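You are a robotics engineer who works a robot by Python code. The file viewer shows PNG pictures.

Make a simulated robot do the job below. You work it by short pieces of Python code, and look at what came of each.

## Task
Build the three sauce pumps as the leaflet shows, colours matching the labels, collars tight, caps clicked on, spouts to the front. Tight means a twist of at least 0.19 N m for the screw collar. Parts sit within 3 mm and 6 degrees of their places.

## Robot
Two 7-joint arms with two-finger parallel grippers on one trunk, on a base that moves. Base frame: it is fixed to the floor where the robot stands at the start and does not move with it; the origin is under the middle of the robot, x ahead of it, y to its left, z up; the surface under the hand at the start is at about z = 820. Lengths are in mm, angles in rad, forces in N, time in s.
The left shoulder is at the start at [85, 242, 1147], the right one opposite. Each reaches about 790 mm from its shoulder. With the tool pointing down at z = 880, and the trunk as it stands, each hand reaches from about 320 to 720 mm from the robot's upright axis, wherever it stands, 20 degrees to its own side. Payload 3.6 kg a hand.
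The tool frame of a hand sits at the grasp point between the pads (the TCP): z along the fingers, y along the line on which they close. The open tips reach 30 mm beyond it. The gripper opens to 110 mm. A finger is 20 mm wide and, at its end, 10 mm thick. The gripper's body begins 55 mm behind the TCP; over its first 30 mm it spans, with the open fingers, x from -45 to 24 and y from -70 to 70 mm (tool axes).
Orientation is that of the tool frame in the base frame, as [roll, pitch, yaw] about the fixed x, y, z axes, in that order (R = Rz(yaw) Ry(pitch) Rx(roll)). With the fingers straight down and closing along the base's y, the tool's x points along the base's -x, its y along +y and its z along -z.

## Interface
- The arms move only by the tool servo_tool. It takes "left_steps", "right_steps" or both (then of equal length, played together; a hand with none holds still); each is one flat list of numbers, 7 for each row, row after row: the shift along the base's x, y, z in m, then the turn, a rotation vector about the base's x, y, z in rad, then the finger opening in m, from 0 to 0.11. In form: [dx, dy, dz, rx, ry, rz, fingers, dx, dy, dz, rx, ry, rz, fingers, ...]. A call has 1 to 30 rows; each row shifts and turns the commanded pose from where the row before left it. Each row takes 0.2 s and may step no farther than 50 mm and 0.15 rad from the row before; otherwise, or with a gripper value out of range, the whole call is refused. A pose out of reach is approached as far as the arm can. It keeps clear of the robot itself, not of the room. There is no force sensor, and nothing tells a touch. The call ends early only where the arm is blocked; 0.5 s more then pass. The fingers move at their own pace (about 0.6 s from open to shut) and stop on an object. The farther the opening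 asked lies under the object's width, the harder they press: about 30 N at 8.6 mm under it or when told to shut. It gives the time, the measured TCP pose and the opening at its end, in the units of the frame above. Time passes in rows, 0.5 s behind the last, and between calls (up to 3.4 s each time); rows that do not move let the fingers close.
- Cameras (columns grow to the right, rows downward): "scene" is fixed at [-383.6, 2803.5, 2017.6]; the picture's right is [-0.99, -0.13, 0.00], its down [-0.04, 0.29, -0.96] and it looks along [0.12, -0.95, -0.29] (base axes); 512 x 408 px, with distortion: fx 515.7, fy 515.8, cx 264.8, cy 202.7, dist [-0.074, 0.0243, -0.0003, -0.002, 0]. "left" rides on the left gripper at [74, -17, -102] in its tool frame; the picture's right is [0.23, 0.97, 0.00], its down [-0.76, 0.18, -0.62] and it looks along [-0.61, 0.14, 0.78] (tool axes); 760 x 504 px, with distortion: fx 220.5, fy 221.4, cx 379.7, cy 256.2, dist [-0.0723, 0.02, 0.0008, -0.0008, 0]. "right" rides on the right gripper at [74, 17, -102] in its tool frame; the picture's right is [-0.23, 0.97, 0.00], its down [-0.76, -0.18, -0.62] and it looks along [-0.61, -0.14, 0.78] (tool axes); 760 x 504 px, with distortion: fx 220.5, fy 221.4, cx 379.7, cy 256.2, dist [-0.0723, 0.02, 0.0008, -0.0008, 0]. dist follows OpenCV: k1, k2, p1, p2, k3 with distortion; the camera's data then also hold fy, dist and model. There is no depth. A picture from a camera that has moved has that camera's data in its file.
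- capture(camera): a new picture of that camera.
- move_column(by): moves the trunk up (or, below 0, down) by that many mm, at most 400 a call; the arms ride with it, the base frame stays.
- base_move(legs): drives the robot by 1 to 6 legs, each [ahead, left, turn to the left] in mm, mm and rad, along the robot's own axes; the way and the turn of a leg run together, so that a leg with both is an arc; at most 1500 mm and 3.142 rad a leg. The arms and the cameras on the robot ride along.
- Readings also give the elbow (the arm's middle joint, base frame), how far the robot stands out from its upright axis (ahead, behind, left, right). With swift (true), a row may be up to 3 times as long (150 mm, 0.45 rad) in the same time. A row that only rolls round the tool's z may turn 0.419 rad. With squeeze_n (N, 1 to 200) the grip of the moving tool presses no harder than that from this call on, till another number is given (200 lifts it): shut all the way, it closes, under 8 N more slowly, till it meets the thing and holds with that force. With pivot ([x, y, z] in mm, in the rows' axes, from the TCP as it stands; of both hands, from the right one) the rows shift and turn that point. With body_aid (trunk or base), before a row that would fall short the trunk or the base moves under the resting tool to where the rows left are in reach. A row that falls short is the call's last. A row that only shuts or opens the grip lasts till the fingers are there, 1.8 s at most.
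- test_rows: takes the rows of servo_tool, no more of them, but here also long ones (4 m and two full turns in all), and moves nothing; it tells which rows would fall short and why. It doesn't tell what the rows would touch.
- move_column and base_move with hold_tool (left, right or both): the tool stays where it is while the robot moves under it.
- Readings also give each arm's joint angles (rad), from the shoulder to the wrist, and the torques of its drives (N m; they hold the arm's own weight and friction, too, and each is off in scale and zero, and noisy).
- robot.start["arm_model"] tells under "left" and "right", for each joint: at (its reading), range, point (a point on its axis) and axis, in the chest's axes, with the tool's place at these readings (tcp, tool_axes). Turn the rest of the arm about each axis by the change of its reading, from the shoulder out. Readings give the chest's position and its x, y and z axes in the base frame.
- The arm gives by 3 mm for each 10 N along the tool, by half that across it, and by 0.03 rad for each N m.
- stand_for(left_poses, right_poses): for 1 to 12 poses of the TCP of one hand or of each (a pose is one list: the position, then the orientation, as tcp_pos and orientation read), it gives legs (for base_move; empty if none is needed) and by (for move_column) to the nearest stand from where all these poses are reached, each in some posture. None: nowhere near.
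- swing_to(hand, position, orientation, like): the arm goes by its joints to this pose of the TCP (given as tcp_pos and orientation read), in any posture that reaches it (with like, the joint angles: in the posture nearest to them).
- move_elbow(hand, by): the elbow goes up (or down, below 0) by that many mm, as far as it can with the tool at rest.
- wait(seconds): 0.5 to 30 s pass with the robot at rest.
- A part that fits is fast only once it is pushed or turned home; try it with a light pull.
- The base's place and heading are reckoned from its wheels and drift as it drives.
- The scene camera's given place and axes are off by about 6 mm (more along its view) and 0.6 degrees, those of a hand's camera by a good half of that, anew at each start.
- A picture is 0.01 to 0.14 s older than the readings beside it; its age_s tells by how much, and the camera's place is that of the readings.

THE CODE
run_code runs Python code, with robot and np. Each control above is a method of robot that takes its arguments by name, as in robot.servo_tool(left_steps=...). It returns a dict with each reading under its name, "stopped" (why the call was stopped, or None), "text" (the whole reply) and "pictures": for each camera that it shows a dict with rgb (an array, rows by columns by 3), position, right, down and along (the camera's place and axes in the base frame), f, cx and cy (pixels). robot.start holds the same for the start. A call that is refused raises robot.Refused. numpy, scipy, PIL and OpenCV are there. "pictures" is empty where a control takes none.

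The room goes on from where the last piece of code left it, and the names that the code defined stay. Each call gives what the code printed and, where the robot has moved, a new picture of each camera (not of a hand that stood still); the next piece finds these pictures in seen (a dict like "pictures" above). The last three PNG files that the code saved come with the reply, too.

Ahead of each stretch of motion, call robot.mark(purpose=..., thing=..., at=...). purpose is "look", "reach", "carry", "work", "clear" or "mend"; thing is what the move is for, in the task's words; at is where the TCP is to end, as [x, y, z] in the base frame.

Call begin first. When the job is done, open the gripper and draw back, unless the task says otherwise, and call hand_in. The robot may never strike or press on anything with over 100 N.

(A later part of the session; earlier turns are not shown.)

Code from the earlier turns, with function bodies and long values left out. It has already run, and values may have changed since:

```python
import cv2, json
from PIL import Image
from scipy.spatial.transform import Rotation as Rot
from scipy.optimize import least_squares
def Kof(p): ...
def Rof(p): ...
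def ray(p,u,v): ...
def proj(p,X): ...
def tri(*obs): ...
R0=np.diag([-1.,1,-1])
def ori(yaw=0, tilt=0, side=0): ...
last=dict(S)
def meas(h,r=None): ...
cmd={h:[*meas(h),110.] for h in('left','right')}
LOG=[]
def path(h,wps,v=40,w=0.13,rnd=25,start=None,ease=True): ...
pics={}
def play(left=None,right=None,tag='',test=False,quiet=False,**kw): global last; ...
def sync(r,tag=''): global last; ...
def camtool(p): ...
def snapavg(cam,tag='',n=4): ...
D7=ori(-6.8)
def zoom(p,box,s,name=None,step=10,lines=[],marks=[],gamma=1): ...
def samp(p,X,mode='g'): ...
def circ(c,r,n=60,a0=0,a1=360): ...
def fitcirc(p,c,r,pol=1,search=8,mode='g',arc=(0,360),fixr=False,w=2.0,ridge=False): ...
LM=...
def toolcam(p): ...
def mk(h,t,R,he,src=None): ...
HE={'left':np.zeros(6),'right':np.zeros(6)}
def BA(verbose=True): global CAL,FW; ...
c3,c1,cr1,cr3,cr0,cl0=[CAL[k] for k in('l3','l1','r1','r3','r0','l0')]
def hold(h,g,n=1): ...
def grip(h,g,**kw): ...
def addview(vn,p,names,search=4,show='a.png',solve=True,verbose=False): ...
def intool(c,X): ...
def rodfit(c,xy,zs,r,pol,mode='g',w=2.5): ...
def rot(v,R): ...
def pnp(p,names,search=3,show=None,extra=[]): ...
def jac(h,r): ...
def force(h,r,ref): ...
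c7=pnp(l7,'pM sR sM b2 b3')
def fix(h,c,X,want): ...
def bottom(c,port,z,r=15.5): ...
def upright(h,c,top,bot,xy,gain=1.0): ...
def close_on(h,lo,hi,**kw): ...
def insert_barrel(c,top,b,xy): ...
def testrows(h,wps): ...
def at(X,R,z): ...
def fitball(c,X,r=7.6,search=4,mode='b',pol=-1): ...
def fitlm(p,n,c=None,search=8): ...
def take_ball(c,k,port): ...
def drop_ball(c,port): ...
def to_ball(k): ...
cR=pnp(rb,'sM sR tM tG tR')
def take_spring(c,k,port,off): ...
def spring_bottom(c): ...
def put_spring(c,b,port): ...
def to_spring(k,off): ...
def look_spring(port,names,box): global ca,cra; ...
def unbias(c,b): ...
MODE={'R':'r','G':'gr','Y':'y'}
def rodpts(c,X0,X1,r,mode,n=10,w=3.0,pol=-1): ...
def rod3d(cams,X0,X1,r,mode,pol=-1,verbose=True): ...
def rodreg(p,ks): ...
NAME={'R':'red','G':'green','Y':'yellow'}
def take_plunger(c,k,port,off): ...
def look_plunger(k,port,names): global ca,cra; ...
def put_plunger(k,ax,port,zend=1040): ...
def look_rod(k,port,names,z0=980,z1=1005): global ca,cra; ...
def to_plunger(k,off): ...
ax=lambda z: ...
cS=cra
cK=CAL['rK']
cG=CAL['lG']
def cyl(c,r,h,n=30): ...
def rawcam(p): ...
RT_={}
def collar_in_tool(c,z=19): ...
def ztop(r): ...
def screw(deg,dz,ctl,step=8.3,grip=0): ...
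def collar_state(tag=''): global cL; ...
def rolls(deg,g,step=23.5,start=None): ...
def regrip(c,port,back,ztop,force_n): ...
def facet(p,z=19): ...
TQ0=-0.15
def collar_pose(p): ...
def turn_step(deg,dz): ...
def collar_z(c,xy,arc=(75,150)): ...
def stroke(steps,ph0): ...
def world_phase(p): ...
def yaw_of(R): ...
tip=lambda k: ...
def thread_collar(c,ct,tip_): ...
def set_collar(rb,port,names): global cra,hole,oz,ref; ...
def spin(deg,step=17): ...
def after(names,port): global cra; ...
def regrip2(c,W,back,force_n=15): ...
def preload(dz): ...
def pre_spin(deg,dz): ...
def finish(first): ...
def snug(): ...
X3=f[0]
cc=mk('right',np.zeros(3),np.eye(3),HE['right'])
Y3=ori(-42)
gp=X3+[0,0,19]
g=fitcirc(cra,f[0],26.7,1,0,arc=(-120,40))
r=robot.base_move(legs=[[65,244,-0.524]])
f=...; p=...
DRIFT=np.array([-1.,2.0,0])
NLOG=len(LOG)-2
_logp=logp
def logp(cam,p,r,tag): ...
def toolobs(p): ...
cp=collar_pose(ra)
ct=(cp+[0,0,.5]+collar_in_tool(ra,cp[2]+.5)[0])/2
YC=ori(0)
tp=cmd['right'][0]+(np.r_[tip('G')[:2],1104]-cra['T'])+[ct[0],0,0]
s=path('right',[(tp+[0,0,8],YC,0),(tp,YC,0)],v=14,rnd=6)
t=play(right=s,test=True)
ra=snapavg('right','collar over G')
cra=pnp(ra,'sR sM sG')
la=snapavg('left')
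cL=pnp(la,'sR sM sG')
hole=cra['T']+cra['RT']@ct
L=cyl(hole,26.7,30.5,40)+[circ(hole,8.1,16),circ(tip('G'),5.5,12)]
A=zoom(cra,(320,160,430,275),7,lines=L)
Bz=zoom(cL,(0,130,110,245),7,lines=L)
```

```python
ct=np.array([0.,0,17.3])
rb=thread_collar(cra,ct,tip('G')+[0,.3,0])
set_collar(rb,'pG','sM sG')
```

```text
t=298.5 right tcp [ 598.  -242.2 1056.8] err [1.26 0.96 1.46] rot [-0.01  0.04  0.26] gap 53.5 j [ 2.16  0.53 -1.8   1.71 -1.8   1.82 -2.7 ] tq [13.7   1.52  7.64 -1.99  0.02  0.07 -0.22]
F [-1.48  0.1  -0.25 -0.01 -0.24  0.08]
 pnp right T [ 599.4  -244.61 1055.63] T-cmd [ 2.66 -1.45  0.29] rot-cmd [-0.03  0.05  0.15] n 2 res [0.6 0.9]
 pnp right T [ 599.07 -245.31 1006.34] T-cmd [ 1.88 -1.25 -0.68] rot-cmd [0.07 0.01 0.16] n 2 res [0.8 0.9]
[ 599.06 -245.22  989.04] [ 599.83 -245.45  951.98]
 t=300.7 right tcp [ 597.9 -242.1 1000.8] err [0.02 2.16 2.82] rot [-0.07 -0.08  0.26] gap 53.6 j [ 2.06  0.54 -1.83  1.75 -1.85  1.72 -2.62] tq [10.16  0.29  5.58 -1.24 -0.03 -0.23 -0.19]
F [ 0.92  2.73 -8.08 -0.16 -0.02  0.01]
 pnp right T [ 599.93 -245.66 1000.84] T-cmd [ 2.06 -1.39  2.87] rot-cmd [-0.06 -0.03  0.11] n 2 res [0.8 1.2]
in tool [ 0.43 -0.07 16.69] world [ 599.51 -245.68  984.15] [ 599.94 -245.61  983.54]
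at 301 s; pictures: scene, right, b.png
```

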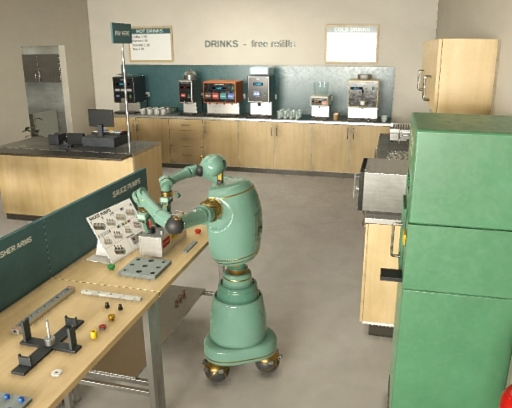

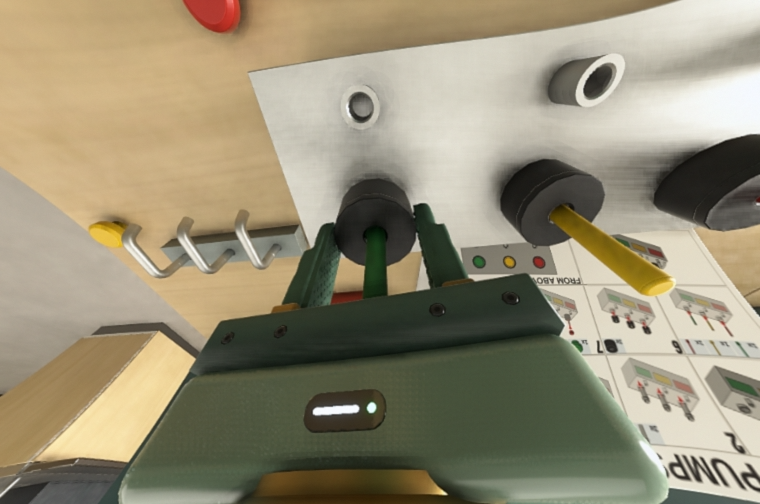

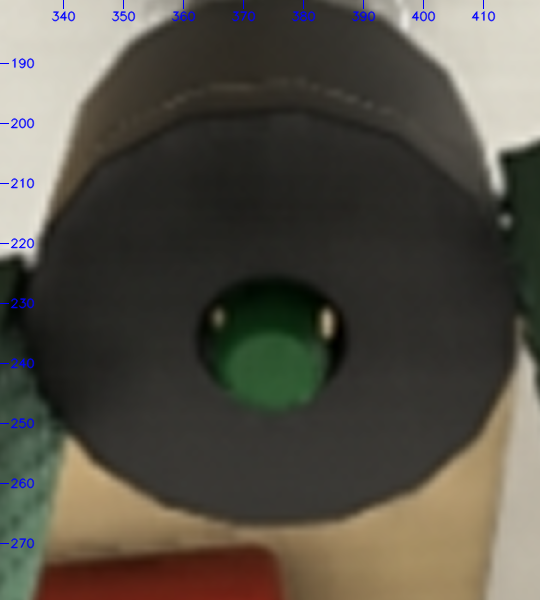

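```python
robot.mark(purpose='work',thing='third screw collar',at=[600,-245,996])
s=spin(300);t=play(right=s,test=True);assert 'every row' in t['text']
play(right=s,quiet=True);W=after('sG','pG');tot=300
assert W[2]<983.4 and last['right_joint torques'][6]<0.03
for k in range(2):
    regrip2(cra,W,300);play(right=pre_spin(300,1.8),quiet=True);W=after('sG','pG');tot+=300
    assert last['right_joint torques'][6]<0.03
regrip2(cra,W,300,28)
play(right=pre_spin(170,1.2),quiet=True);tot=170
for k in range(7):
    tq=last['right_joint torques'][6]-TQ0;lag=np.degrees(Rot.from_matrix(meas('right')[1]@cmd['right'][1].T).as_rotvec())[2]
    ra=snapavg('right');print(tot,'twist',round(tq,2),'lag',lag.round(2),'j7',last['right_joint angles'][6],'world phase',world_phase(ra),'in tool',collar_pose(ra))
    if tq>0.4 or last['right_joint angles'][6]>2.5: break
    a=7 if tq>0.15 else 14
    play(right=rolls(a,0,7),quiet=True);tot+=a
c=rawcam(ra);print(c['T']+c['RT']@collar_pose(ra))
```

```text
every row is in reach
 pnp right T [ 599.53 -246.03  998.46] T-cmd [ 1.65 -1.76  0.49] rot-cmd [-0.25 -0.11  0.25] n 1 res [0.9]
  j7 2.34 tq7 -0.12 gap 53.4 facet (4.2, 0.23) in tool [ 0.23 -0.11 16.84] top [ 599.53 -246.29  981.63]
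 t=309.6 right tcp [ 599.4 -243.  1001.2] err [1.51 1.52 0.5 ] rot [-0.01  0.21  0.26] gap 53.1 j [ 2.08  0.53 -1.86  1.75 -1.82  1.69 -2.62] tq [12.63  1.09  6.81 -1.47  0.25  0.31 -0.15]
 pnp right T [ 599.49 -245.08  997.41] T-cmd [ 1.61 -0.55 -1.5 ] rot-cmd [-0.14 -0.23  0.07] n 1 res [0.7]
  j7 2.37 tq7 -0.11 gap 53.1 facet (18.9, 0.2) in tool [ 0.86 -0.02 18.45] top [ 599.15 -245.81  978.95]
 t=318.9 right tcp [ 599.9 -242.8  998.6] err [2.36 2.46 0.57] rot [-0.07  0.21  0.32] gap 53.5 j [ 2.07  0.53 -1.86  1.75 -1.82  1.68 -2.62] tq [13.76  2.45  6.27 -1.48 -0.16  0.47 -0.14]
 pnp right T [ 599.48 -245.75  996.06] T-cmd [ 1.94 -0.5  -0.17] rot-cmd [-0.02 -0.19 -0.05] n 1 res [0.5]
  j7 2.38 tq7 -0.09 gap 53.5 facet (9.9, 0.27) in tool [ 0.29 -0.08 18.13] top [ 599.46 -245.99  977.93]
 t=328.3 right tcp [ 598.7 -243.3  997.4] err [1.18 2.19 0.39] rot [-0.31  0.27  0.15] gap 52.6 j [ 2.09  0.53 -1.88  1.75 -1.81  1.67 -2.61] tq [13.74  1.66  6.58 -2.67 -0.53  0.21 -0.16]
170 twist 0.04 lag 0.08 j7 0.288 world phase 14.6 in tool [-0.02 -0.05 18.41]
184 twist 0.44 lag 1.14 j7 0.501 world phase 3.3 in tool [-0.34  0.01 18.48]
[ 599.02 -244.4   977.03]
at 332 s; pictures: scene, right
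```

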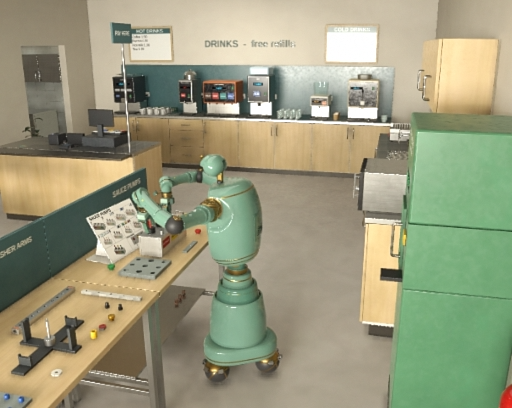

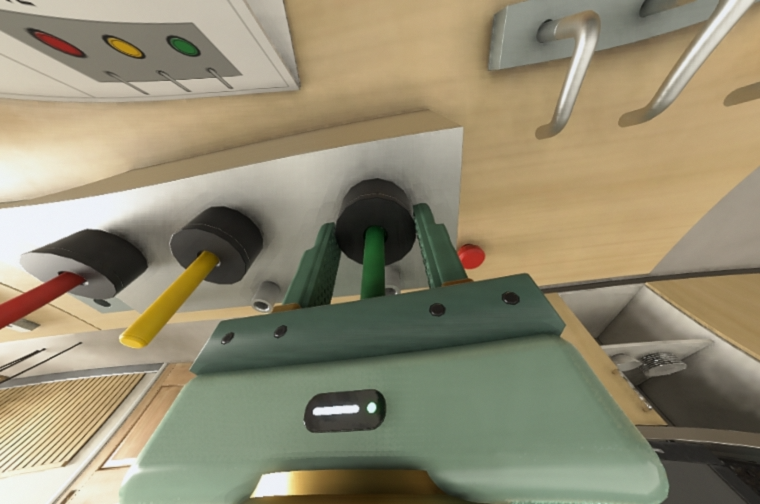

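```python
rG3=ra
def tagged(t,cam=None): return [x for x in LOG if x['tag']==t and (cam is None or x['cam']==cam)][-1]
cM=pnp(tagged('collar over M'),'sR sM sG');cGv=pnp(tagged('collar over G'),'sR sM sG');c_c2=rawcam(tagged('above c2'));c_c1=rawcam(tagged('above c1'))
cK2=pnp(tagged('above k2'),'k2 k3')
X=tri((cK,164.3,242.5),(cS,369,110),(cM,164,33));print(X)
def prof(c,X,pr): return [circ([X[0],X[1],z],r,28) for r,z in pr]
f=fitcirc(cS,X[0],17,-1,3,'g');print(f, fitcirc(cK,X[0],17,-1,3,'g'),fitcirc(cM,X[0],17,-1,3,'g'))
pr=[(17,X[0][2]),(21,X[0][2]-4),(21,X[0][2]-14),(12,820)]
A=zoom(cK,(130,205,215,270),9,lines=prof(cK,X[0],pr));Bz=zoom(cK2,(50,205,135,270),9,lines=prof(cK2,X[0],pr))
Cz=zoom(cK,(0,320,85,385),9);Dz=zoom(c7,(490,250,575,315),9)
Image.fromarray(np.vstack([np.hstack([A,Bz]),np.hstack([Cz,Dz])])).save('a.png')
print('Y',tri((cS,256.5,296.5),(cG,93,110),(cGv,163.5,204),(cr1,237.5,225)),'G',tri((c7,530,282),(cR,600,205),(cM,611,194)))
```

```text
pnp right T [ 615.21 -121.91 1103.24] T-cmd [-0.97 -0.08 -1.26] rot-cmd [-0.32 -0.23  0.09] n 3 res [0.6 0.2 0.4]
 pnp right T [ 601.17 -244.39 1104.44] T-cmd [ 3.15 -1.37 -0.04] rot-cmd [-0.22 -0.02 -0.04] n 3 res [1.3 0.4 1.5]
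 pnp right T [424.6  -95.76 881.82] T-cmd [0.41 0.55 0.41] rot-cmd [-0.21 -0.07  0.13] n 2 res [0.6 0.9]
(array([ 430.75, -345.08,  843.24]), [1.8, 1.4, 2.5])
(array([ 433.08, -345.88,  843.24]), np.float64(16.681205554728074), 0.5769063790031363) (array([ 432.65, -346.92,  843.24]), np.float64(15.936396115279598), 0.5112662312365099) (array([ 432.69, -344.34,  843.24]), np.float64(17.585166618038084), 0.8017892285584949)
Y (array([ 594.82, -656.47,  841.8 ]), [0.6, 3.1, 1.9, 2.4]) G (array([778.44, 275.07, 841.47]), [1.5, 1.7, 0.3])
at 332 s; pictures: a.png
```

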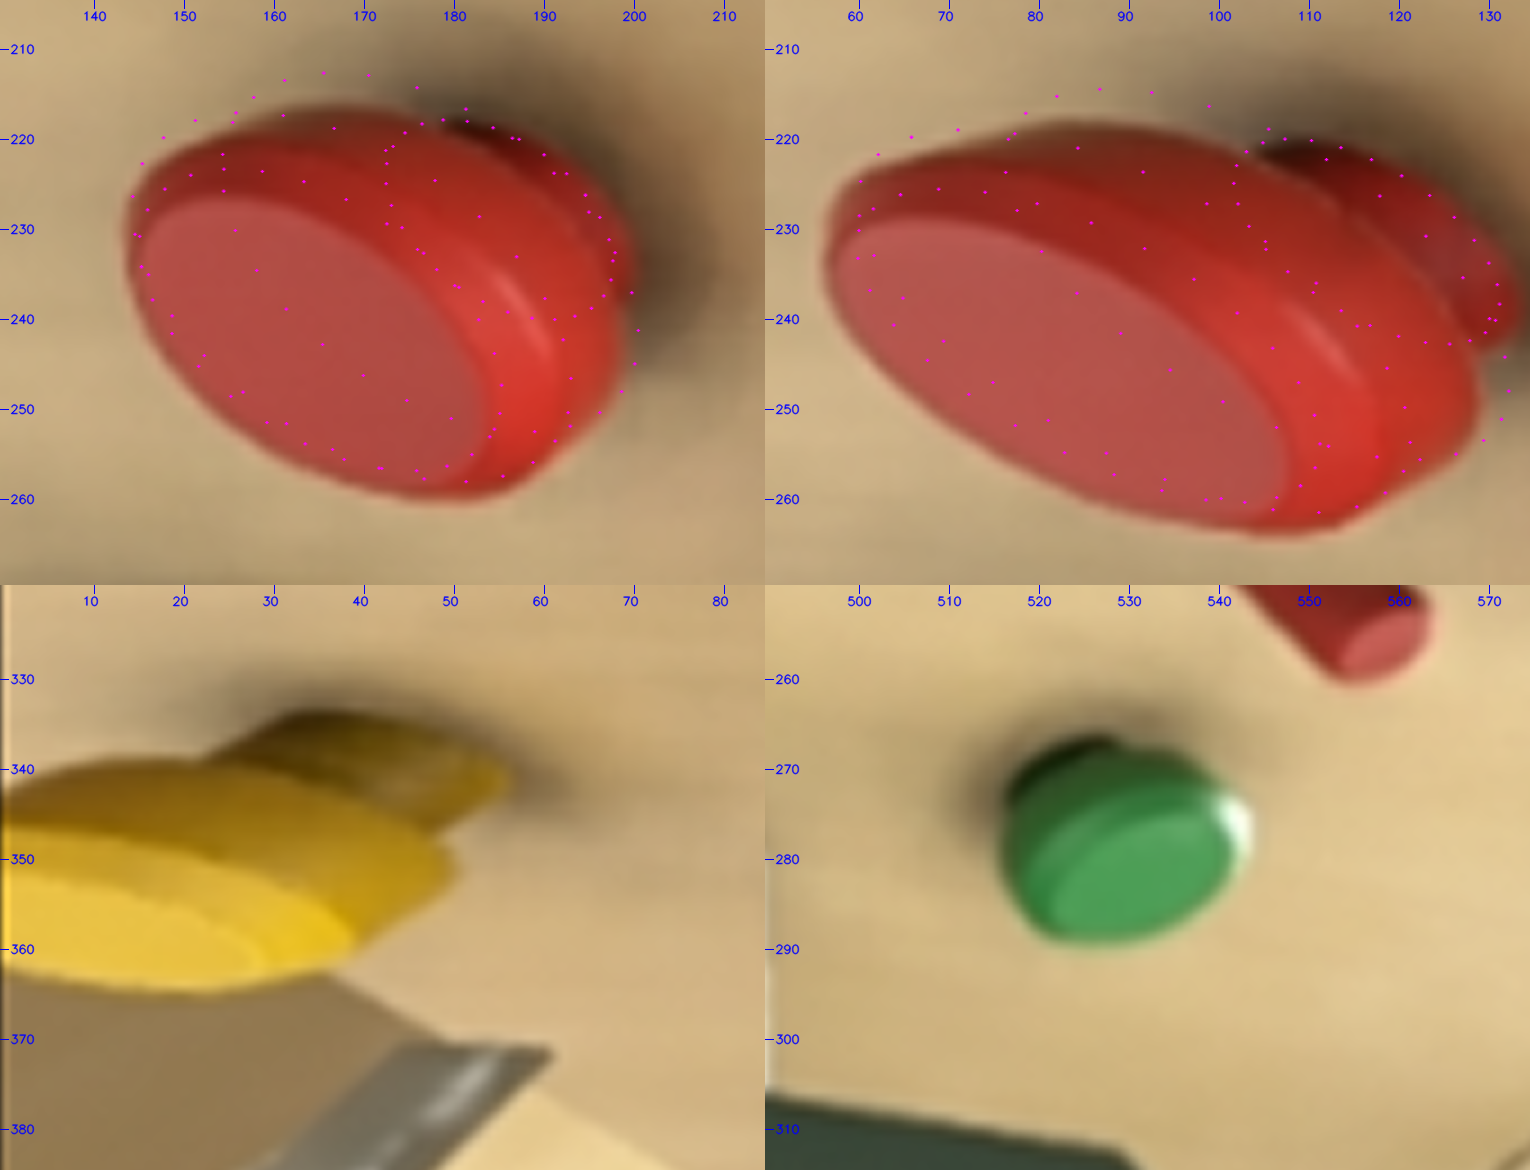

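```python
def colmap(p,k):
    f=p['rgb'].astype(float)+4;R_,G_,B_=f[...,0],f[...,1],f[...,2]
    if k=='R': return (R_-G_)/(R_+G_)-0.21
    if k=='G': return (G_-R_)/(R_+G_)-0.05
    if k=='Y': return (G_-B_)/(G_+B_)-0.33
def contour(c,k,X,rad=45):
    u,v=proj(c,X)[0];m=colmap(c,k);S_=6;box=[int(u-rad),int(v-rad),int(u+rad),int(v+rad)]
    M=np.array([[S_,0,(-box[0]+.5)*S_-.5],[0,S_,(-box[1]+.5)*S_-.5]],float)
    big=cv2.warpAffine(m.astype(np.float32),M,(2*rad*S_,2*rad*S_),flags=cv2.INTER_LINEAR,borderValue=-1)
    cs,_=cv2.findContours((big>0).astype(np.uint8),cv2.RETR_EXTERNAL,cv2.CHAIN_APPROX_NONE)
    cs=max(cs,key=lambda a:cv2.pointPolygonTest(a,(rad*S_,rad*S_),True));uv=(cs[::8,0]+.5)/S_-.5+box[:2]
    return uv[(uv[:,0]>2)&(uv[:,0]<757)&(uv[:,1]>2)&(uv[:,1]<501)]
def rays(c,uv):
    n=cv2.undistortPointsIter(np.array(uv,float)[:,None],Kof(c),np.array(c['dist'],float),None,None,(3,100,1e-9))[:,0]
    d=np.c_[n,np.ones(len(n))]@Rof(c).T;return np.array(c['position']),d/np.linalg.norm(d,axis=1)[:,None]
def capprof(q):
    H,rt,ch,R_,zl,rs=q;z=np.r_[np.linspace(0,zl-.01,14),np.linspace(zl,H-ch,10),np.linspace(H-ch,H,6)]
    return z,np.interp(z,[0,zl-.01,zl,H-ch,H],[rs,rs,R_,R_,rt])
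def sdist(o,d,base,z,r):
    P=o+d[:,None]*((base[2]+z[None]-o[2])/d[:,2:3])[...,None];e=P[...,:2]-base[:2];D=np.linalg.norm(e,axis=2);k=(D-r).argmin(1);i=np.arange(len(d))
    nh=e[i,k]/D[i,k][:,None];sl=np.abs((nh*d[:,:2]).sum(1)/d[:,2]);return (D-r)[i,k]/np.sqrt(1+sl**2)
cams=[cK,cK2,cS,cM,cGv,c_c2,cr3];X0=np.array([432.8,-346,820]);RY=[rays(c,contour(c,'R',X0+[0,0,20],60)) for c in cams]
def res(x):
    z,r=capprof(x[2:8]);return np.r_[np.concatenate([sdist(o+x[8+3*i:11+3*i],d,np.r_[x[:2],820],z,r) for i,(o,d) in enumerate(RY)])/.3*.3,x[8:]/.6]
s=least_squares(res,np.r_[X0[:2],24,16,3,20,12,12,np.zeros(3*len(cams))],loss='soft_l1',f_scale=.3);print(s.x[:8],np.sqrt(np.mean(s.fun**2)),s.x[8:].reshape(-1,3))
CAPQ=s.x[2:8];CAP={'R':np.r_[s.x[:2],820]}
def capfit(cams,k,X0,rad=50):
    RY=[rays(c,contour(c,k,np.array(X0)+[0,0,20],rad)) for c in cams];z,r=capprof(CAPQ)
    s=least_squares(lambda x:np.concatenate([sdist(o,d,np.r_[x,X0[2]],z,r) for o,d in RY]),X0[:2],loss='cauchy',f_scale=.4);print(' cap',k,s.x,'med',np.median(abs(s.fun)).round(2));return np.r_[s.x,X0[2]]
CAP['Y']=capfit([cS,cG,cGv,cr1,c_c1],'Y',[595,-657,820],30);CAP['G']=capfit([c7,cR,cM,CAL['l5']],'G',[778,275,820],30)
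```

```text
[ 432.87 -346.01   27.59   17.01    3.63   20.67   14.12   13.38] 0.5364312836525609 [[ 0.03 -0.15  3.16]
 [ 0.39  0.13  2.35]
 [ 0.33  0.82  0.21]
 [-0.74 -2.53  0.15]
 [-1.5  -0.76 -0.15]
 [-0.66  0.04  3.28]
 [ 0.91  0.31 -0.03]]
 cap Y [ 595.74 -657.11] med 0.92
 cap G [778.11 275.  ] med 1.01
at 332 s; pictures: none, as the robot has not moved
```

```python
robot.mark(purpose='clear',thing='third screw collar',at=list(cmd['right'][0]+[0,0,110]))
play(right=hold('right',72),quiet=True);assert last['right_finger_gap']>65
p,R,_=cmd['right'];y0=yaw_of(R);y0=y0-360 if y0>0 else y0;print(y0)
offR=np.array([2,-1.,-.3]);YR=ori(-25);gp=np.r_[CAP['R'][:2],858.5]-offR
s=path('right',[(np.r_[p[:2],1120],ori(y0+25),64),([480,-340,1090],ori(-85),58),(gp+[0,0,100],YR,58),(gp+[0,0,26],YR,58)],v=40,w=.14,rnd=22)
print(len(s));t=play(right=s[:30],test=True);assert 'every row' in t['text']
robot.mark(purpose='reach',thing='red cap',at=list(gp))
play(right=s)
ra=snapavg('right','above capR');cra=rawcam(ra);la=snapavg('left');cL=pnp(la,'sR sM sG')
f=fitcirc(cra,np.r_[CAP['R'][:2],844],16.3,-1,3,'g');g=fitcirc(cra,f[0]-[0,0,3.5],20,-1,1,'r',arc=(-130,80));print(f,g,intool(cra,f[0]))
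zoom(cra,(330,165,420,255),9,'a.png',lines=[circ(f[0],f[1],24),circ(g[0],g[1],24),circ(g[0]-[0,0,9],g[1],24)]);
```

```text
-183.99993605537233
23
every row is in reach
 t=337.7 right tcp [ 431.5 -343.4  884. ] err [ 0.63  1.61 -0.8 ] rot [-0.39  0.06 -0.3 ] gap 58.0 j [ 1.85  1.1  -1.99  2.42 -2.26  1.58 -1.94] tq [ 8.67  1.29  6.01  1.17  0.09  0.14 -0.17]
 pnp left T [ 548.37  240.86 1084.89] T-cmd [ 0.87 -0.54 -0.11] rot-cmd [-0.03 -0.06  0.11] n 3 res [0.5 0.6 0.7]
(array([ 433.84, -346.73,  844.  ]), np.float64(16.133614003145507), 0.20725277593100938) (array([ 433.72, -346.38,  840.5 ]), np.float64(20.64794253314951), 0.18508272066331577) [-0.5  -1.02 39.27]
at 338 s; pictures: scene, right, a.png
```

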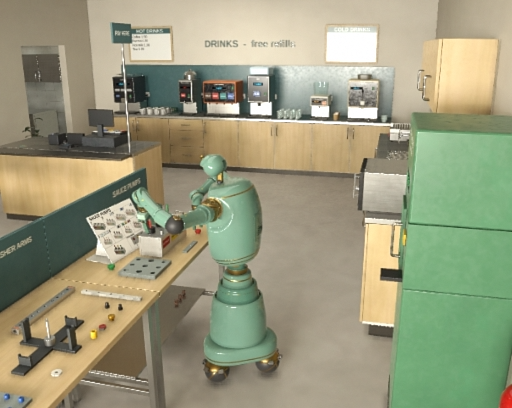

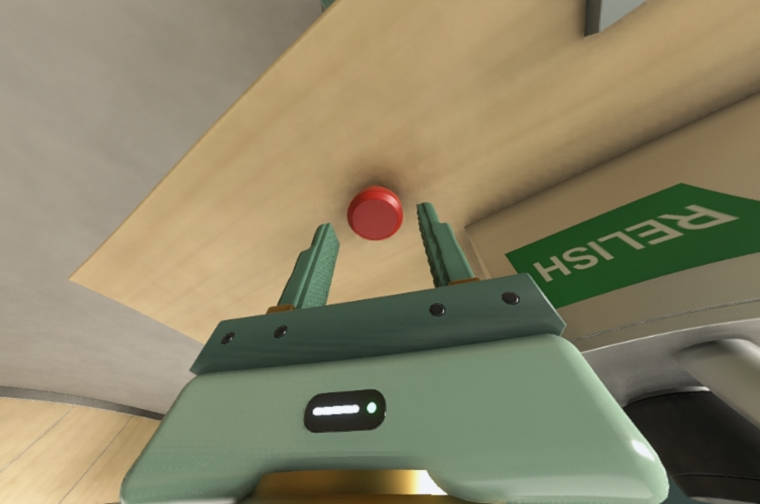

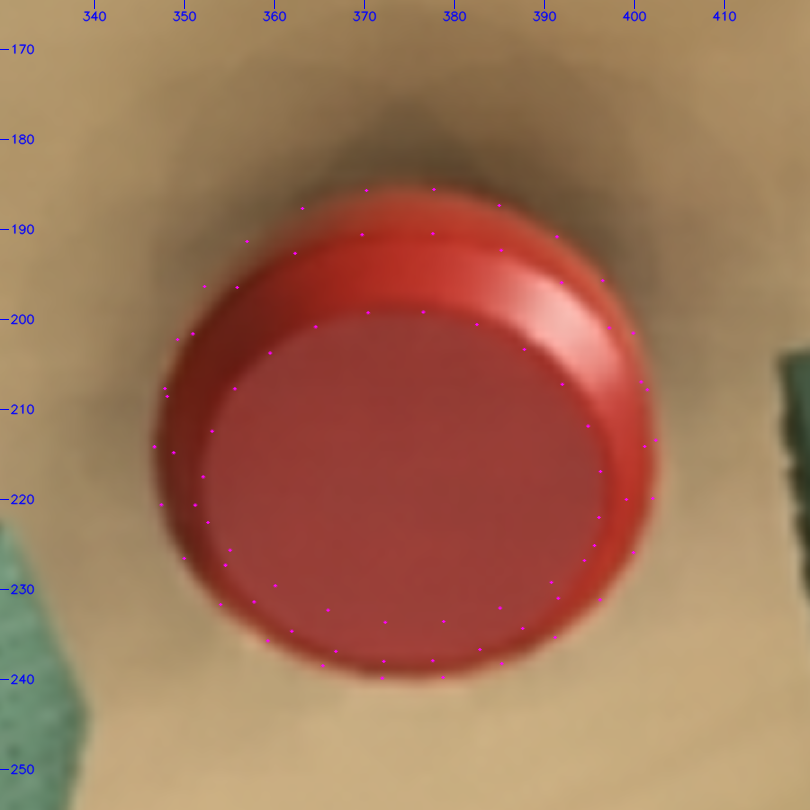

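```python
cGv2=pnp([x for x in LOG if x['cam']=='right' and x['tag']=='A2'][-1],'sR sM sG')
for k,port in(('R','tR'),('Y','tM')): RT_[k]=rod3d([cL,cGv,cGv2],LM[port]+[0,0,25],LM[port]+[0,0,62],5.5,MODE[k]);print(tip(k))
def take_cap(h,c,X,k):
    tp=fix(h,c,X,[0,0,15]);robot.mark(purpose='reach',thing=NAME[k]+' cap',at=list(tp))
    play(**{h:path(h,[(tp,None,54)],v=13)},quiet=True);close_on(h,36,43,squeeze_n=30)
take_cap('right',cra,f[0],'R')
p=cmd['right'][0];tp=np.r_[tip('R')[:2],1093]-offR
robot.mark(purpose='carry',thing='red cap',at=list(tp))
s=path('right',[(p+[5,0,190],YR,0),([520,-200,1112],ori(-15),0),(tp+[-15,-15,20],D7,0),(tp,D7,0)],v=42,rnd=30)
t=play(right=s,test=True);assert 'every row' in t['text']
play(right=s)
ra=snapavg('right','cap over R');cra=pnp(ra,'sR sM sG');la=snapavg('left');cL=pnp(la,'sR sM sG')
def cap_in_tool(p,k,z=15):
    cc=mk(p['cam'],np.zeros(3),R0,HE[p['cam']],p)
    a=fitcirc(cc,[0,0,-z],16.15,-1,3,'g',arc=(60,300));return R0.T@a[0],round(a[1],2),round(a[2],2)
ci=cap_in_tool(ra,'R');print(ci)
top=cra['T']+cra['RT']@ci[0];print(top,tip('R'))
def capL(top): return [circ(top,16.15,24),circ(top-[0,0,3.5],20.3,24),circ(top-[0,0,12.5],20.3,24),circ(top-[0,0,24],12.5,24)]
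L=capL(top)+[circ(tip('R'),5.5,12)]
A=zoom(cra,(330,160,420,265),8,lines=L);Bz=zoom(cL,(150,195,240,300),8,lines=L);Image.fromarray(np.hstack([A,Bz])).save('a.png')
```

```text
pnp right T [ 577.53 -266.78 1127.72] T-cmd [ 2.13 -1.88 -0.48] rot-cmd [-0.14 -0.01 -0.04] n 3 res [0.7 0.1 0.5]
 rod [631.01   3.21 996.32] [ 630.99    2.85 1033.32] r [np.float64(5.45), np.float64(5.7), np.float64(5.7)] rms 0.14 29
[ 630.98    2.76 1043.5 ]
 rod [ 613.35 -124.03  996.32] [ 612.99 -124.38 1033.32] r [np.float64(2.3), np.float64(5.85), np.float64(5.85)] rms 0.06 30
[ 612.89 -124.47 1043.5 ]
 t=339.7 right tcp [ 431.9 -346.5  861. ] err [ 1.05 -0.21  0.47] rot [-0.26 -0.07  0.21] gap 40.5 j [ 1.79  1.09 -2.02  2.39 -2.32  1.53 -1.93] tq [ 8.13  0.7   5.62  1.34  0.07  0.16 -0.2 ]
every row is in reach
 t=343.3 right tcp [ 630.3    4.3 1094.8] err [1.32 0.54 1.5 ] rot [ 0.01  0.35 -0.11] gap 40.5 j [ 2.17 -0.29 -1.76  0.85 -1.71  1.97 -2.66] tq [14.38  5.9   5.46 -3.01 -0.06  0.05 -0.14]
 pnp right T [ 631.05    1.34 1094.65] T-cmd [ 2.07 -2.41  1.35] rot-cmd [-0.04  0.36 -0.23] n 3 res [0.7 0.4 0.9]
 pnp left T [ 548.51  241.01 1084.67] T-cmd [ 1.01 -0.39 -0.33] rot-cmd [-0.01 -0.04  0.09] n 3 res [0.8 0.4 0.7]
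(array([ 0.78, -0.1 , 15.  ]), np.float64(16.49), 0.39)
[ 630.17    1.32 1079.66] [ 630.98    2.76 1043.5 ]
at 343 s; pictures: scene, right, a.png
```

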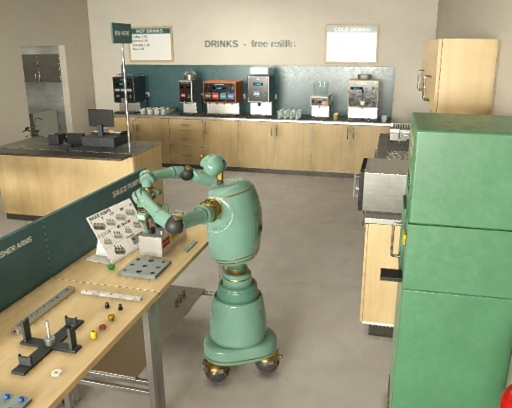

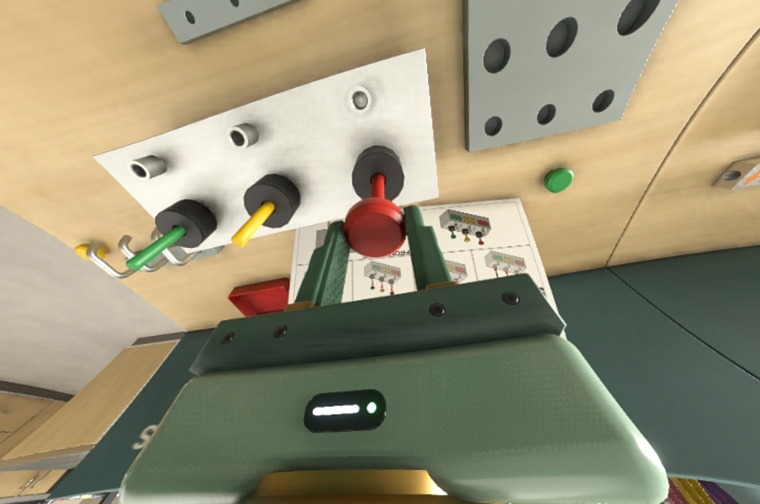

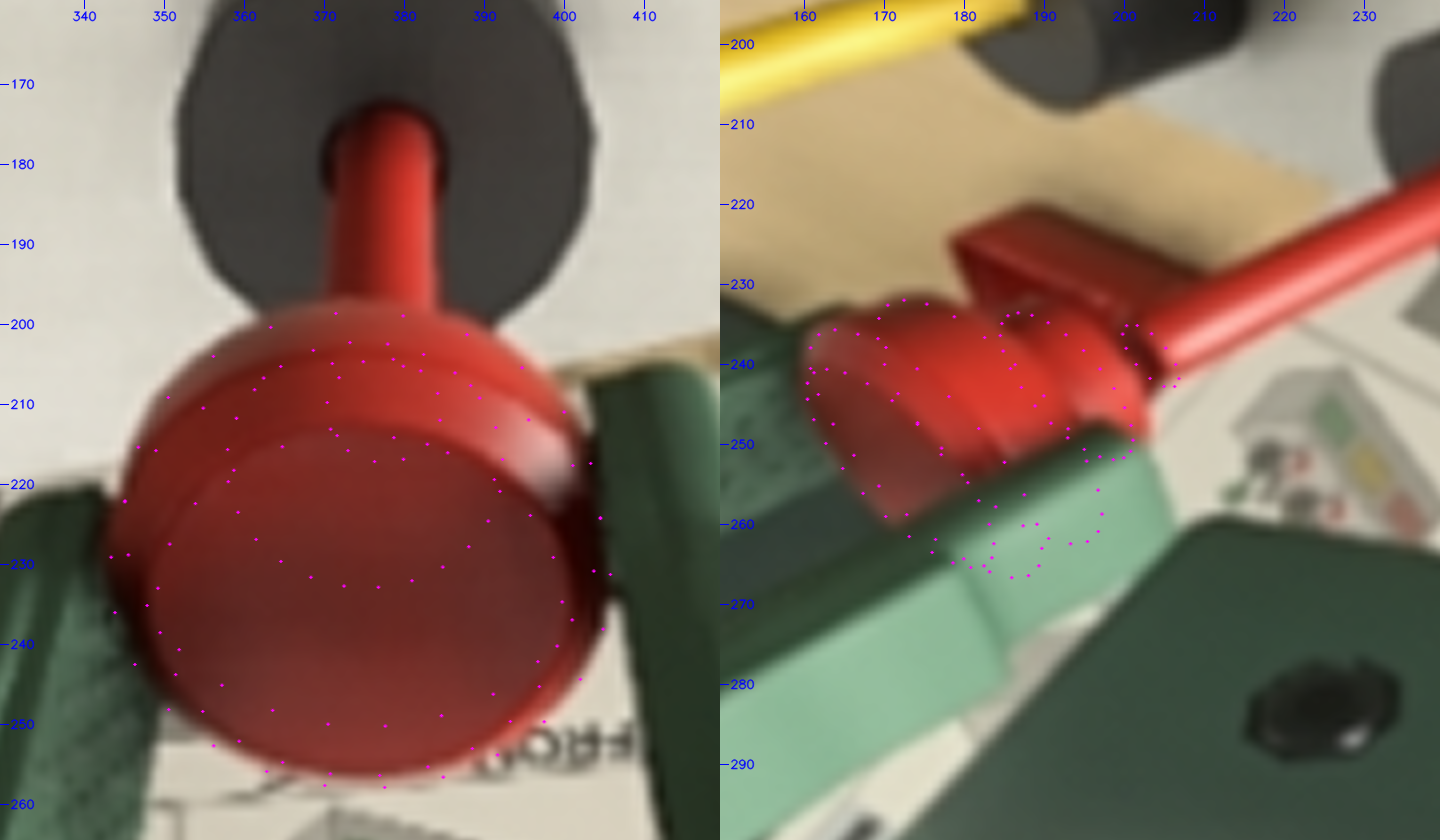

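```python
def edges(c,X,r,pol,mode,arc,w=1.8,n=24):
    dirs=circ([0,0,0],1,n,*arc);t=np.arange(-w-.3,w+.31,.1);pf=samp(c,np.array(X)+dirs[:,None]*(r+t)[None,:,None],mode);g=pol*(pf[:,6:]-pf[:,:-6]);k=g.argmax(1);ok=(k>0)&(k<g.shape[1]-1)
    return proj(c,np.array(X)+dirs*(r+t[3:-3][k])[:,None])[ok]
for z in(14,15,16,17):
    cc=mk('right',np.zeros(3),R0,HE['right'],ra)
    a=fitcirc(cc,[-.8-.5*(15-z),0,-z],16.2,-1,0,'g',arc=(100,260),w=1.5);b=fitcirc(cc,a[0]-[0,0,3.5],20.3,-1,0,'r',arc=(-60,60),fixr=True,w=2.5);c_=fitcirc(cc,a[0]-[0,0,12.5],20.3,-1,0,'r',arc=(115,160),fixr=True,w=2.5)
    print(z,a,b[0],c_[0])
fl=fitcirc(cL,top,16.2,1,2,'r',arc=(60,300),fixr=True);print('left view top disc',fl)
print(rod3d([cL,cra],LM['tR']+[0,0,15],LM['tR']+[0,0,42],5.5,'r'))
A=zoom(cL,(155,220,220,270),16,lines=[]);Image.fromarray(A).save('a.png')
```

```text
14 (array([ -0.9 ,  -0.13, -14.  ]), np.float64(16.66771304695645), 0.31802884078516774) [ -2.01   0.33 -17.5 ] [ -2.73  -0.18 -26.5 ]
15 (array([ -0.21,  -0.31, -15.  ]), np.float64(16.829466492611747), 0.3216287356922388) [ -1.2    0.17 -18.5 ] [ -2.26  -0.21 -27.5 ]
16 (array([  0.37,  -0.49, -16.  ]), np.float64(16.929884020858932), 0.32202685445113305) [ -0.38   0.   -19.5 ] [ -1.8   -0.26 -28.5 ]
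17 (array([  1.08,  -0.67, -17.  ]), np.float64(17.11222307274086), 0.3284934182218027) [  0.46  -0.21 -20.5 ] [ -1.36  -0.32 -29.5 ]
left view top disc (array([ 632.66,    4.21, 1079.66]), 16.2, 0.7396623290040248)
 rod [631.39   1.86 986.32] [ 631.16    2.06 1013.32] r [np.float64(5.5), np.float64(6.17)] rms 0.06 20
(array([631.39,   1.86, 986.32]), array([ 631.16,    2.06, 1013.32]))
at 343 s; pictures: a.png
```

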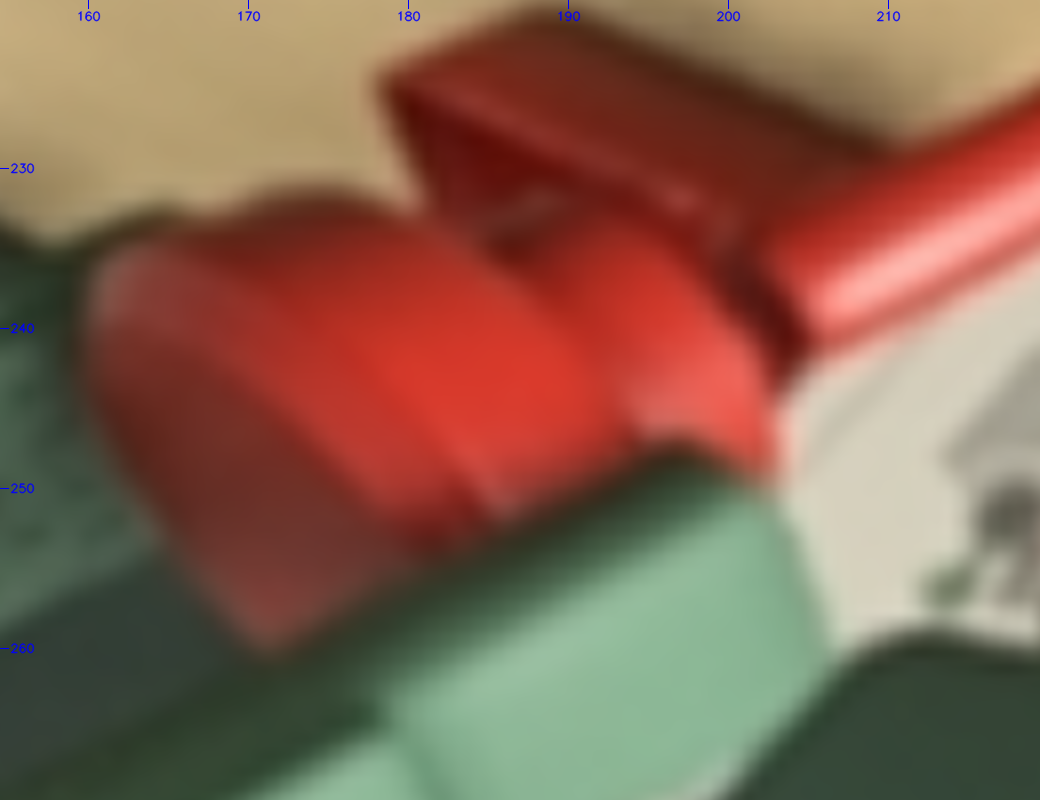

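```python
ref=last;p,R,_=cmd['right'];oz=cra['T'][2]-p[2];R2=rot([0,-.3,0],R);q=p[:2]+[.85,1.0]
def press_to(h,ztcp,n=1):
    p,R,_=cmd[h];r=play(**{h:[(np.r_[p[:2],p[2]+(ztcp-oz-p[2])*i/n],R,0) for i in range(1,n+1)]},quiet=True)
    c=rawcam(snapavg(h,n=2));F=force(h,r,ref);print(f" aim {ztcp:.1f} at {c['T'][2]:.1f} xy",c['T'][:2],'F',F[:3],'gap',r[h+'_finger_gap']);return c['T'][2],F[2]
robot.mark(purpose='work',thing='red cap',at=[631,2,1066])
r=play(right=[(np.r_[q,z-oz],R2,0) for z in(1092,1087,1083,1080,1077,1074)]);print(force('right',r,ref))
z,F=press_to('right',1074)if False else (r['right_tcp_pos'][2],force('right',r,ref)[2])
la=snapavg('left');cL=pnp(la,'sR sM sG');ra=snapavg('right');cra=pnp(ra,'sR sM sG');print(cap_in_tool(ra,'R'))
A=zoom(cra,(330,160,420,265),8);Bz=zoom(cL,(160,195,250,300),8);Image.fromarray(np.hstack([A,Bz])).save('a.png')
```

```text
t=344.8 right tcp [ 630.9    5.1 1075.6] err [1.07 0.34 2.95] rot [ 0.11 -0.   -0.11] gap 40.5 j [ 2.13 -0.28 -1.76  0.9  -1.72  1.91 -2.6 ] tq [11.46  4.58  3.69 -2.53 -0.07 -0.02 -0.15]
[ 2.69  1.89 -7.01 -0.31  0.43  0.  ]
 pnp left T [ 547.91  240.72 1084.85] T-cmd [ 0.41 -0.68 -0.15] rot-cmd [-0.04 -0.11  0.11] n 3 res [0.7 0.3 0.7]
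 pnp right T [ 631.88    2.76 1075.33] T-cmd [ 2.04 -2.    2.68] rot-cmd [ 0.1  -0.05 -0.23] n 3 res [1.  0.3 1.1]
(array([ 0.74, -0.14, 15.  ]), np.float64(16.46), 0.39)
at 345 s; pictures: scene, right, a.png
```

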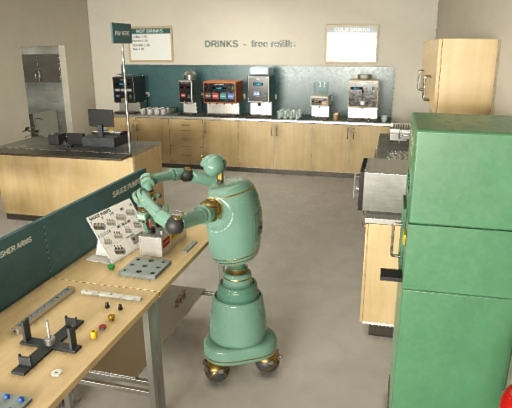

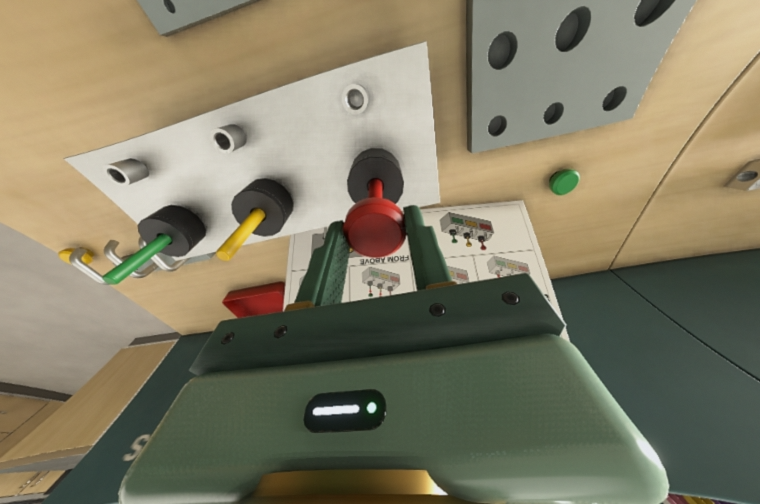

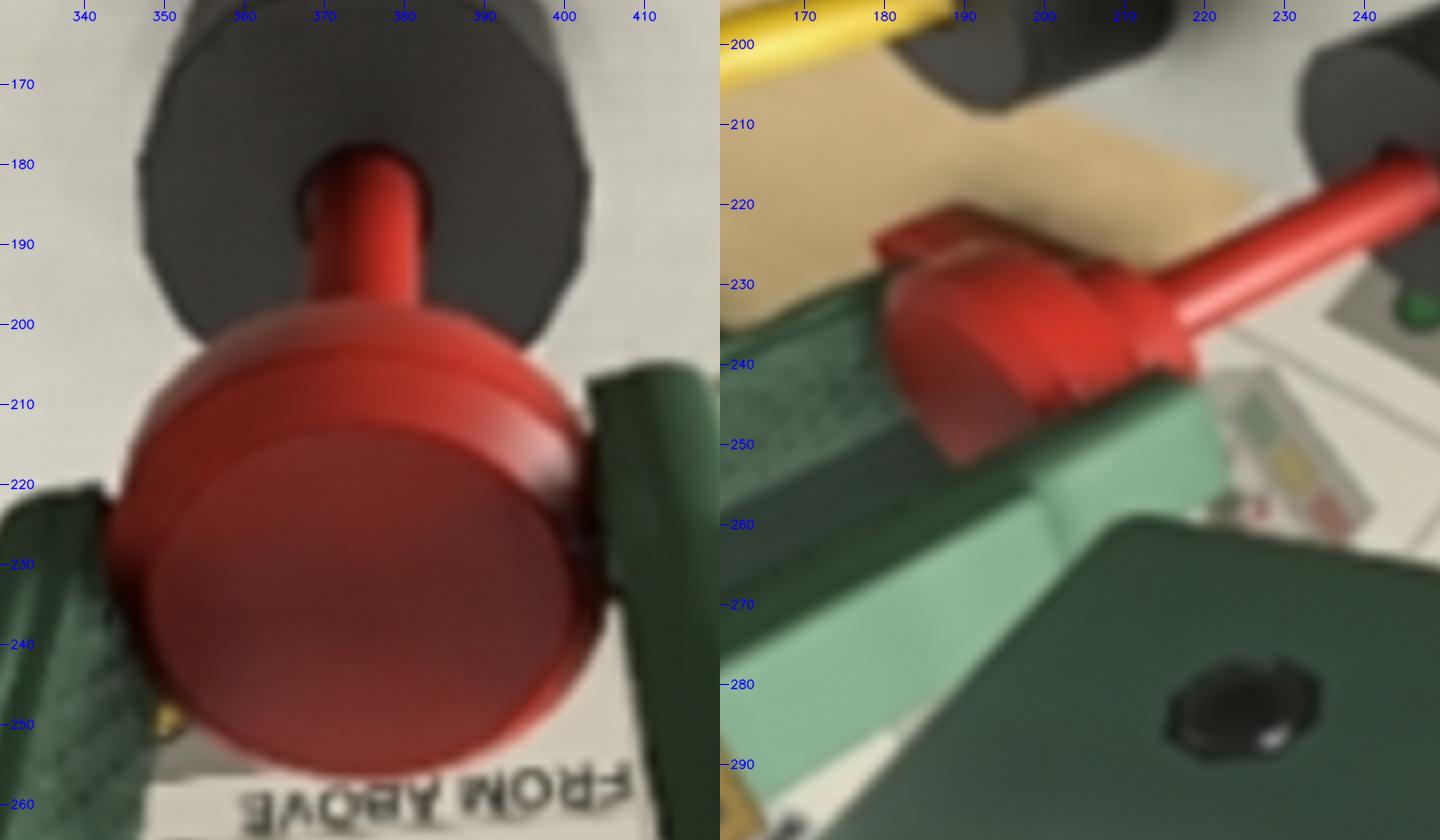

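```python
for zt in(1070,1066,1062,1059):
    z,F=press_to('right',zt)
    if F<-24: break
print(cap_in_tool(pics['right'],'R'))
```

```text
aim 1070.0 at 1075.1 xy [631.25   3.58] F [  0.13   1.48 -16.71] gap 40.5
 aim 1066.0 at 1074.9 xy [631.66   3.05] F [ -0.42   1.03 -23.42] gap 40.5
 aim 1062.0 at 1074.6 xy [631.32   3.4 ] F [  2.13   3.35 -31.38] gap 40.5
(array([ 0.66, -0.17, 15.  ]), np.float64(16.52), 0.46)
at 346 s; pictures: scene
```

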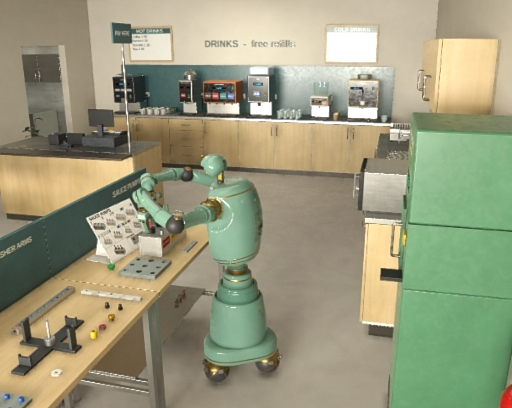

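```python
p,R,_=cmd['right']
r=play(right=path('right',[(np.r_[p[:2],1092-oz],R,0)],v=8));print(force('right',r,ref))
la=snapavg('left');cL=pnp(la,'sR sM sG');ra=snapavg('right');cra=pnp(ra,'sR sM sG');print(cap_in_tool(ra,'R'))
A=zoom(cra,(330,160,420,265),8);Bz=zoom(cL,(150,195,240,300),8);Image.fromarray(np.hstack([A,Bz])).save('a.png')
zoom(cL,(175,222,230,262),16,'b.png');
```

```text
t=347.4 right tcp [ 630.1    6.9 1091.2] err [0.27 2.14 0.55] rot [-0.11  0.14 -0.11] gap 40.5 j [ 2.17 -0.3  -1.77  0.86 -1.71  1.95 -2.64] tq [14.15  5.76  5.12 -2.91 -0.11 -0.18 -0.11]
[ 0.35  0.35 -1.49  0.11 -0.14 -0.03]
 pnp left T [ 548.42  240.87 1084.2 ] T-cmd [ 0.92 -0.53 -0.8 ] rot-cmd [-0.09 -0.01  0.15] n 3 res [0.6 0.3 0.4]
 pnp right T [ 632.32    4.1  1090.19] T-cmd [ 2.49 -0.66 -0.46] rot-cmd [-0.09  0.07 -0.15] n 3 res [1.1 0.5 1. ]
(array([ 0.5 , -0.07, 15.  ]), np.float64(16.41), 0.41)
at 347 s; pictures: scene, right, a.png, b.png
```

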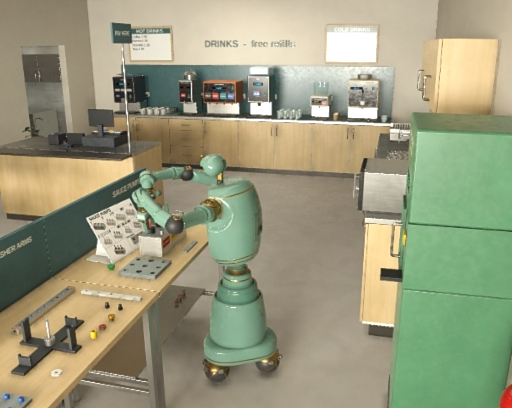

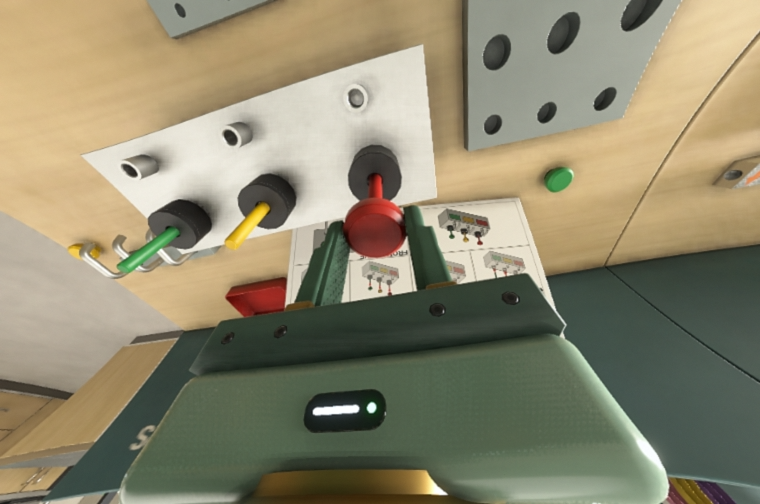

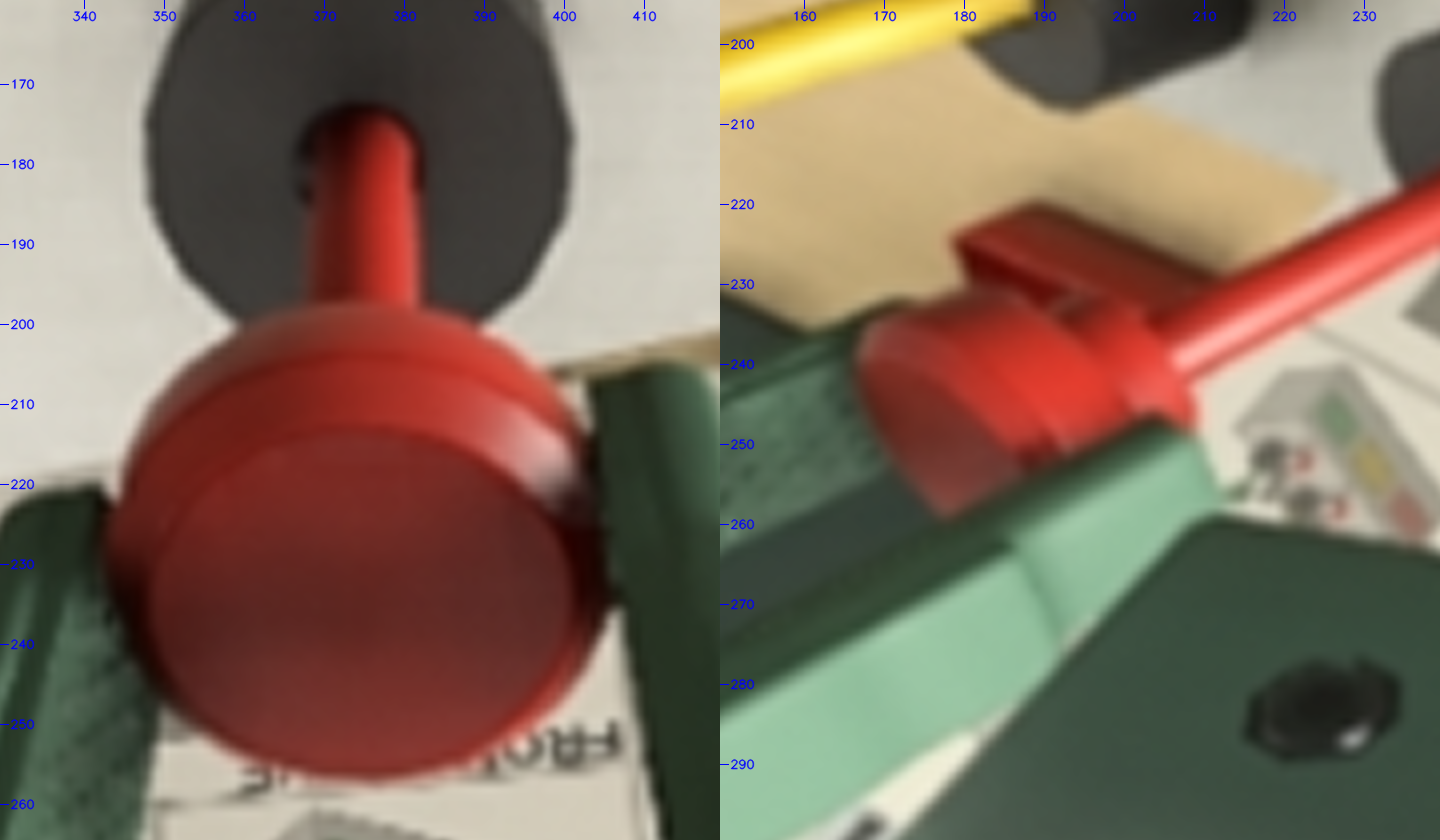

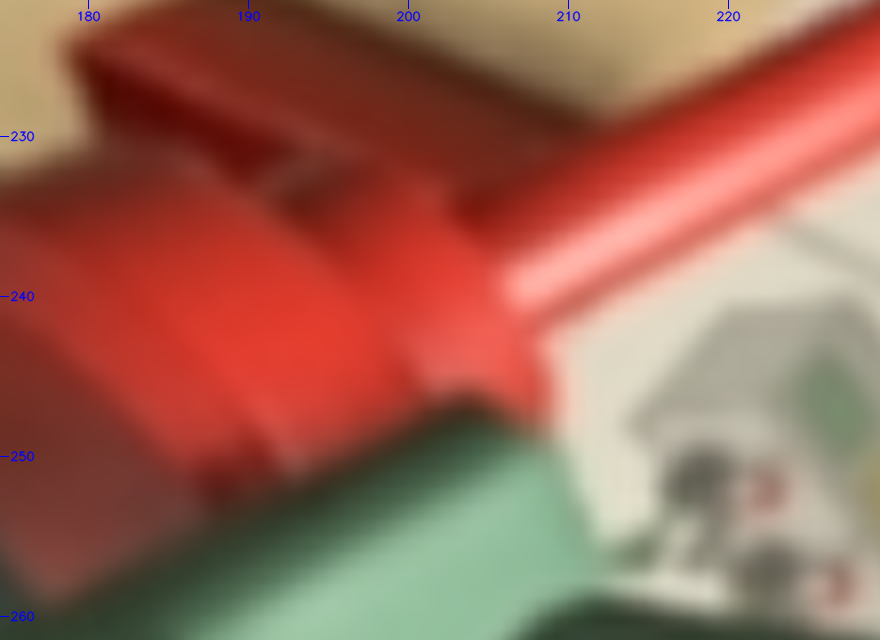

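```python
r=play(right=path('right',[(np.r_[p[:2]+[-.8,-1.],1101-oz],R,0)],v=8));print(force('right',r,ref))
la=snapavg('left');cL=pnp(la,'sR sM sG')
zoom(cL,(160,222,230,272),14,'b.png',lines=[circ(tip('R'),5.5,12)]);
```

```text
t=348.5 right tcp [ 631.7    5.  1100. ] err [2.67 1.24 0.35] rot [ 0.06  0.06 -0.22] gap 40.5 j [ 2.18 -0.3  -1.77  0.85 -1.7   1.96 -2.66] tq [14.4   5.84  5.39 -2.84 -0.03  0.11 -0.14]
[-0.73 -0.4  -0.23  0.02 -0.08  0.  ]
 pnp left T [ 548.49  241.02 1084.06] T-cmd [ 0.99 -0.38 -0.94] rot-cmd [-0.12 -0.    0.13] n 3 res [0.7 0.3 0.6]
at 348 s; pictures: scene, right, b.png
```

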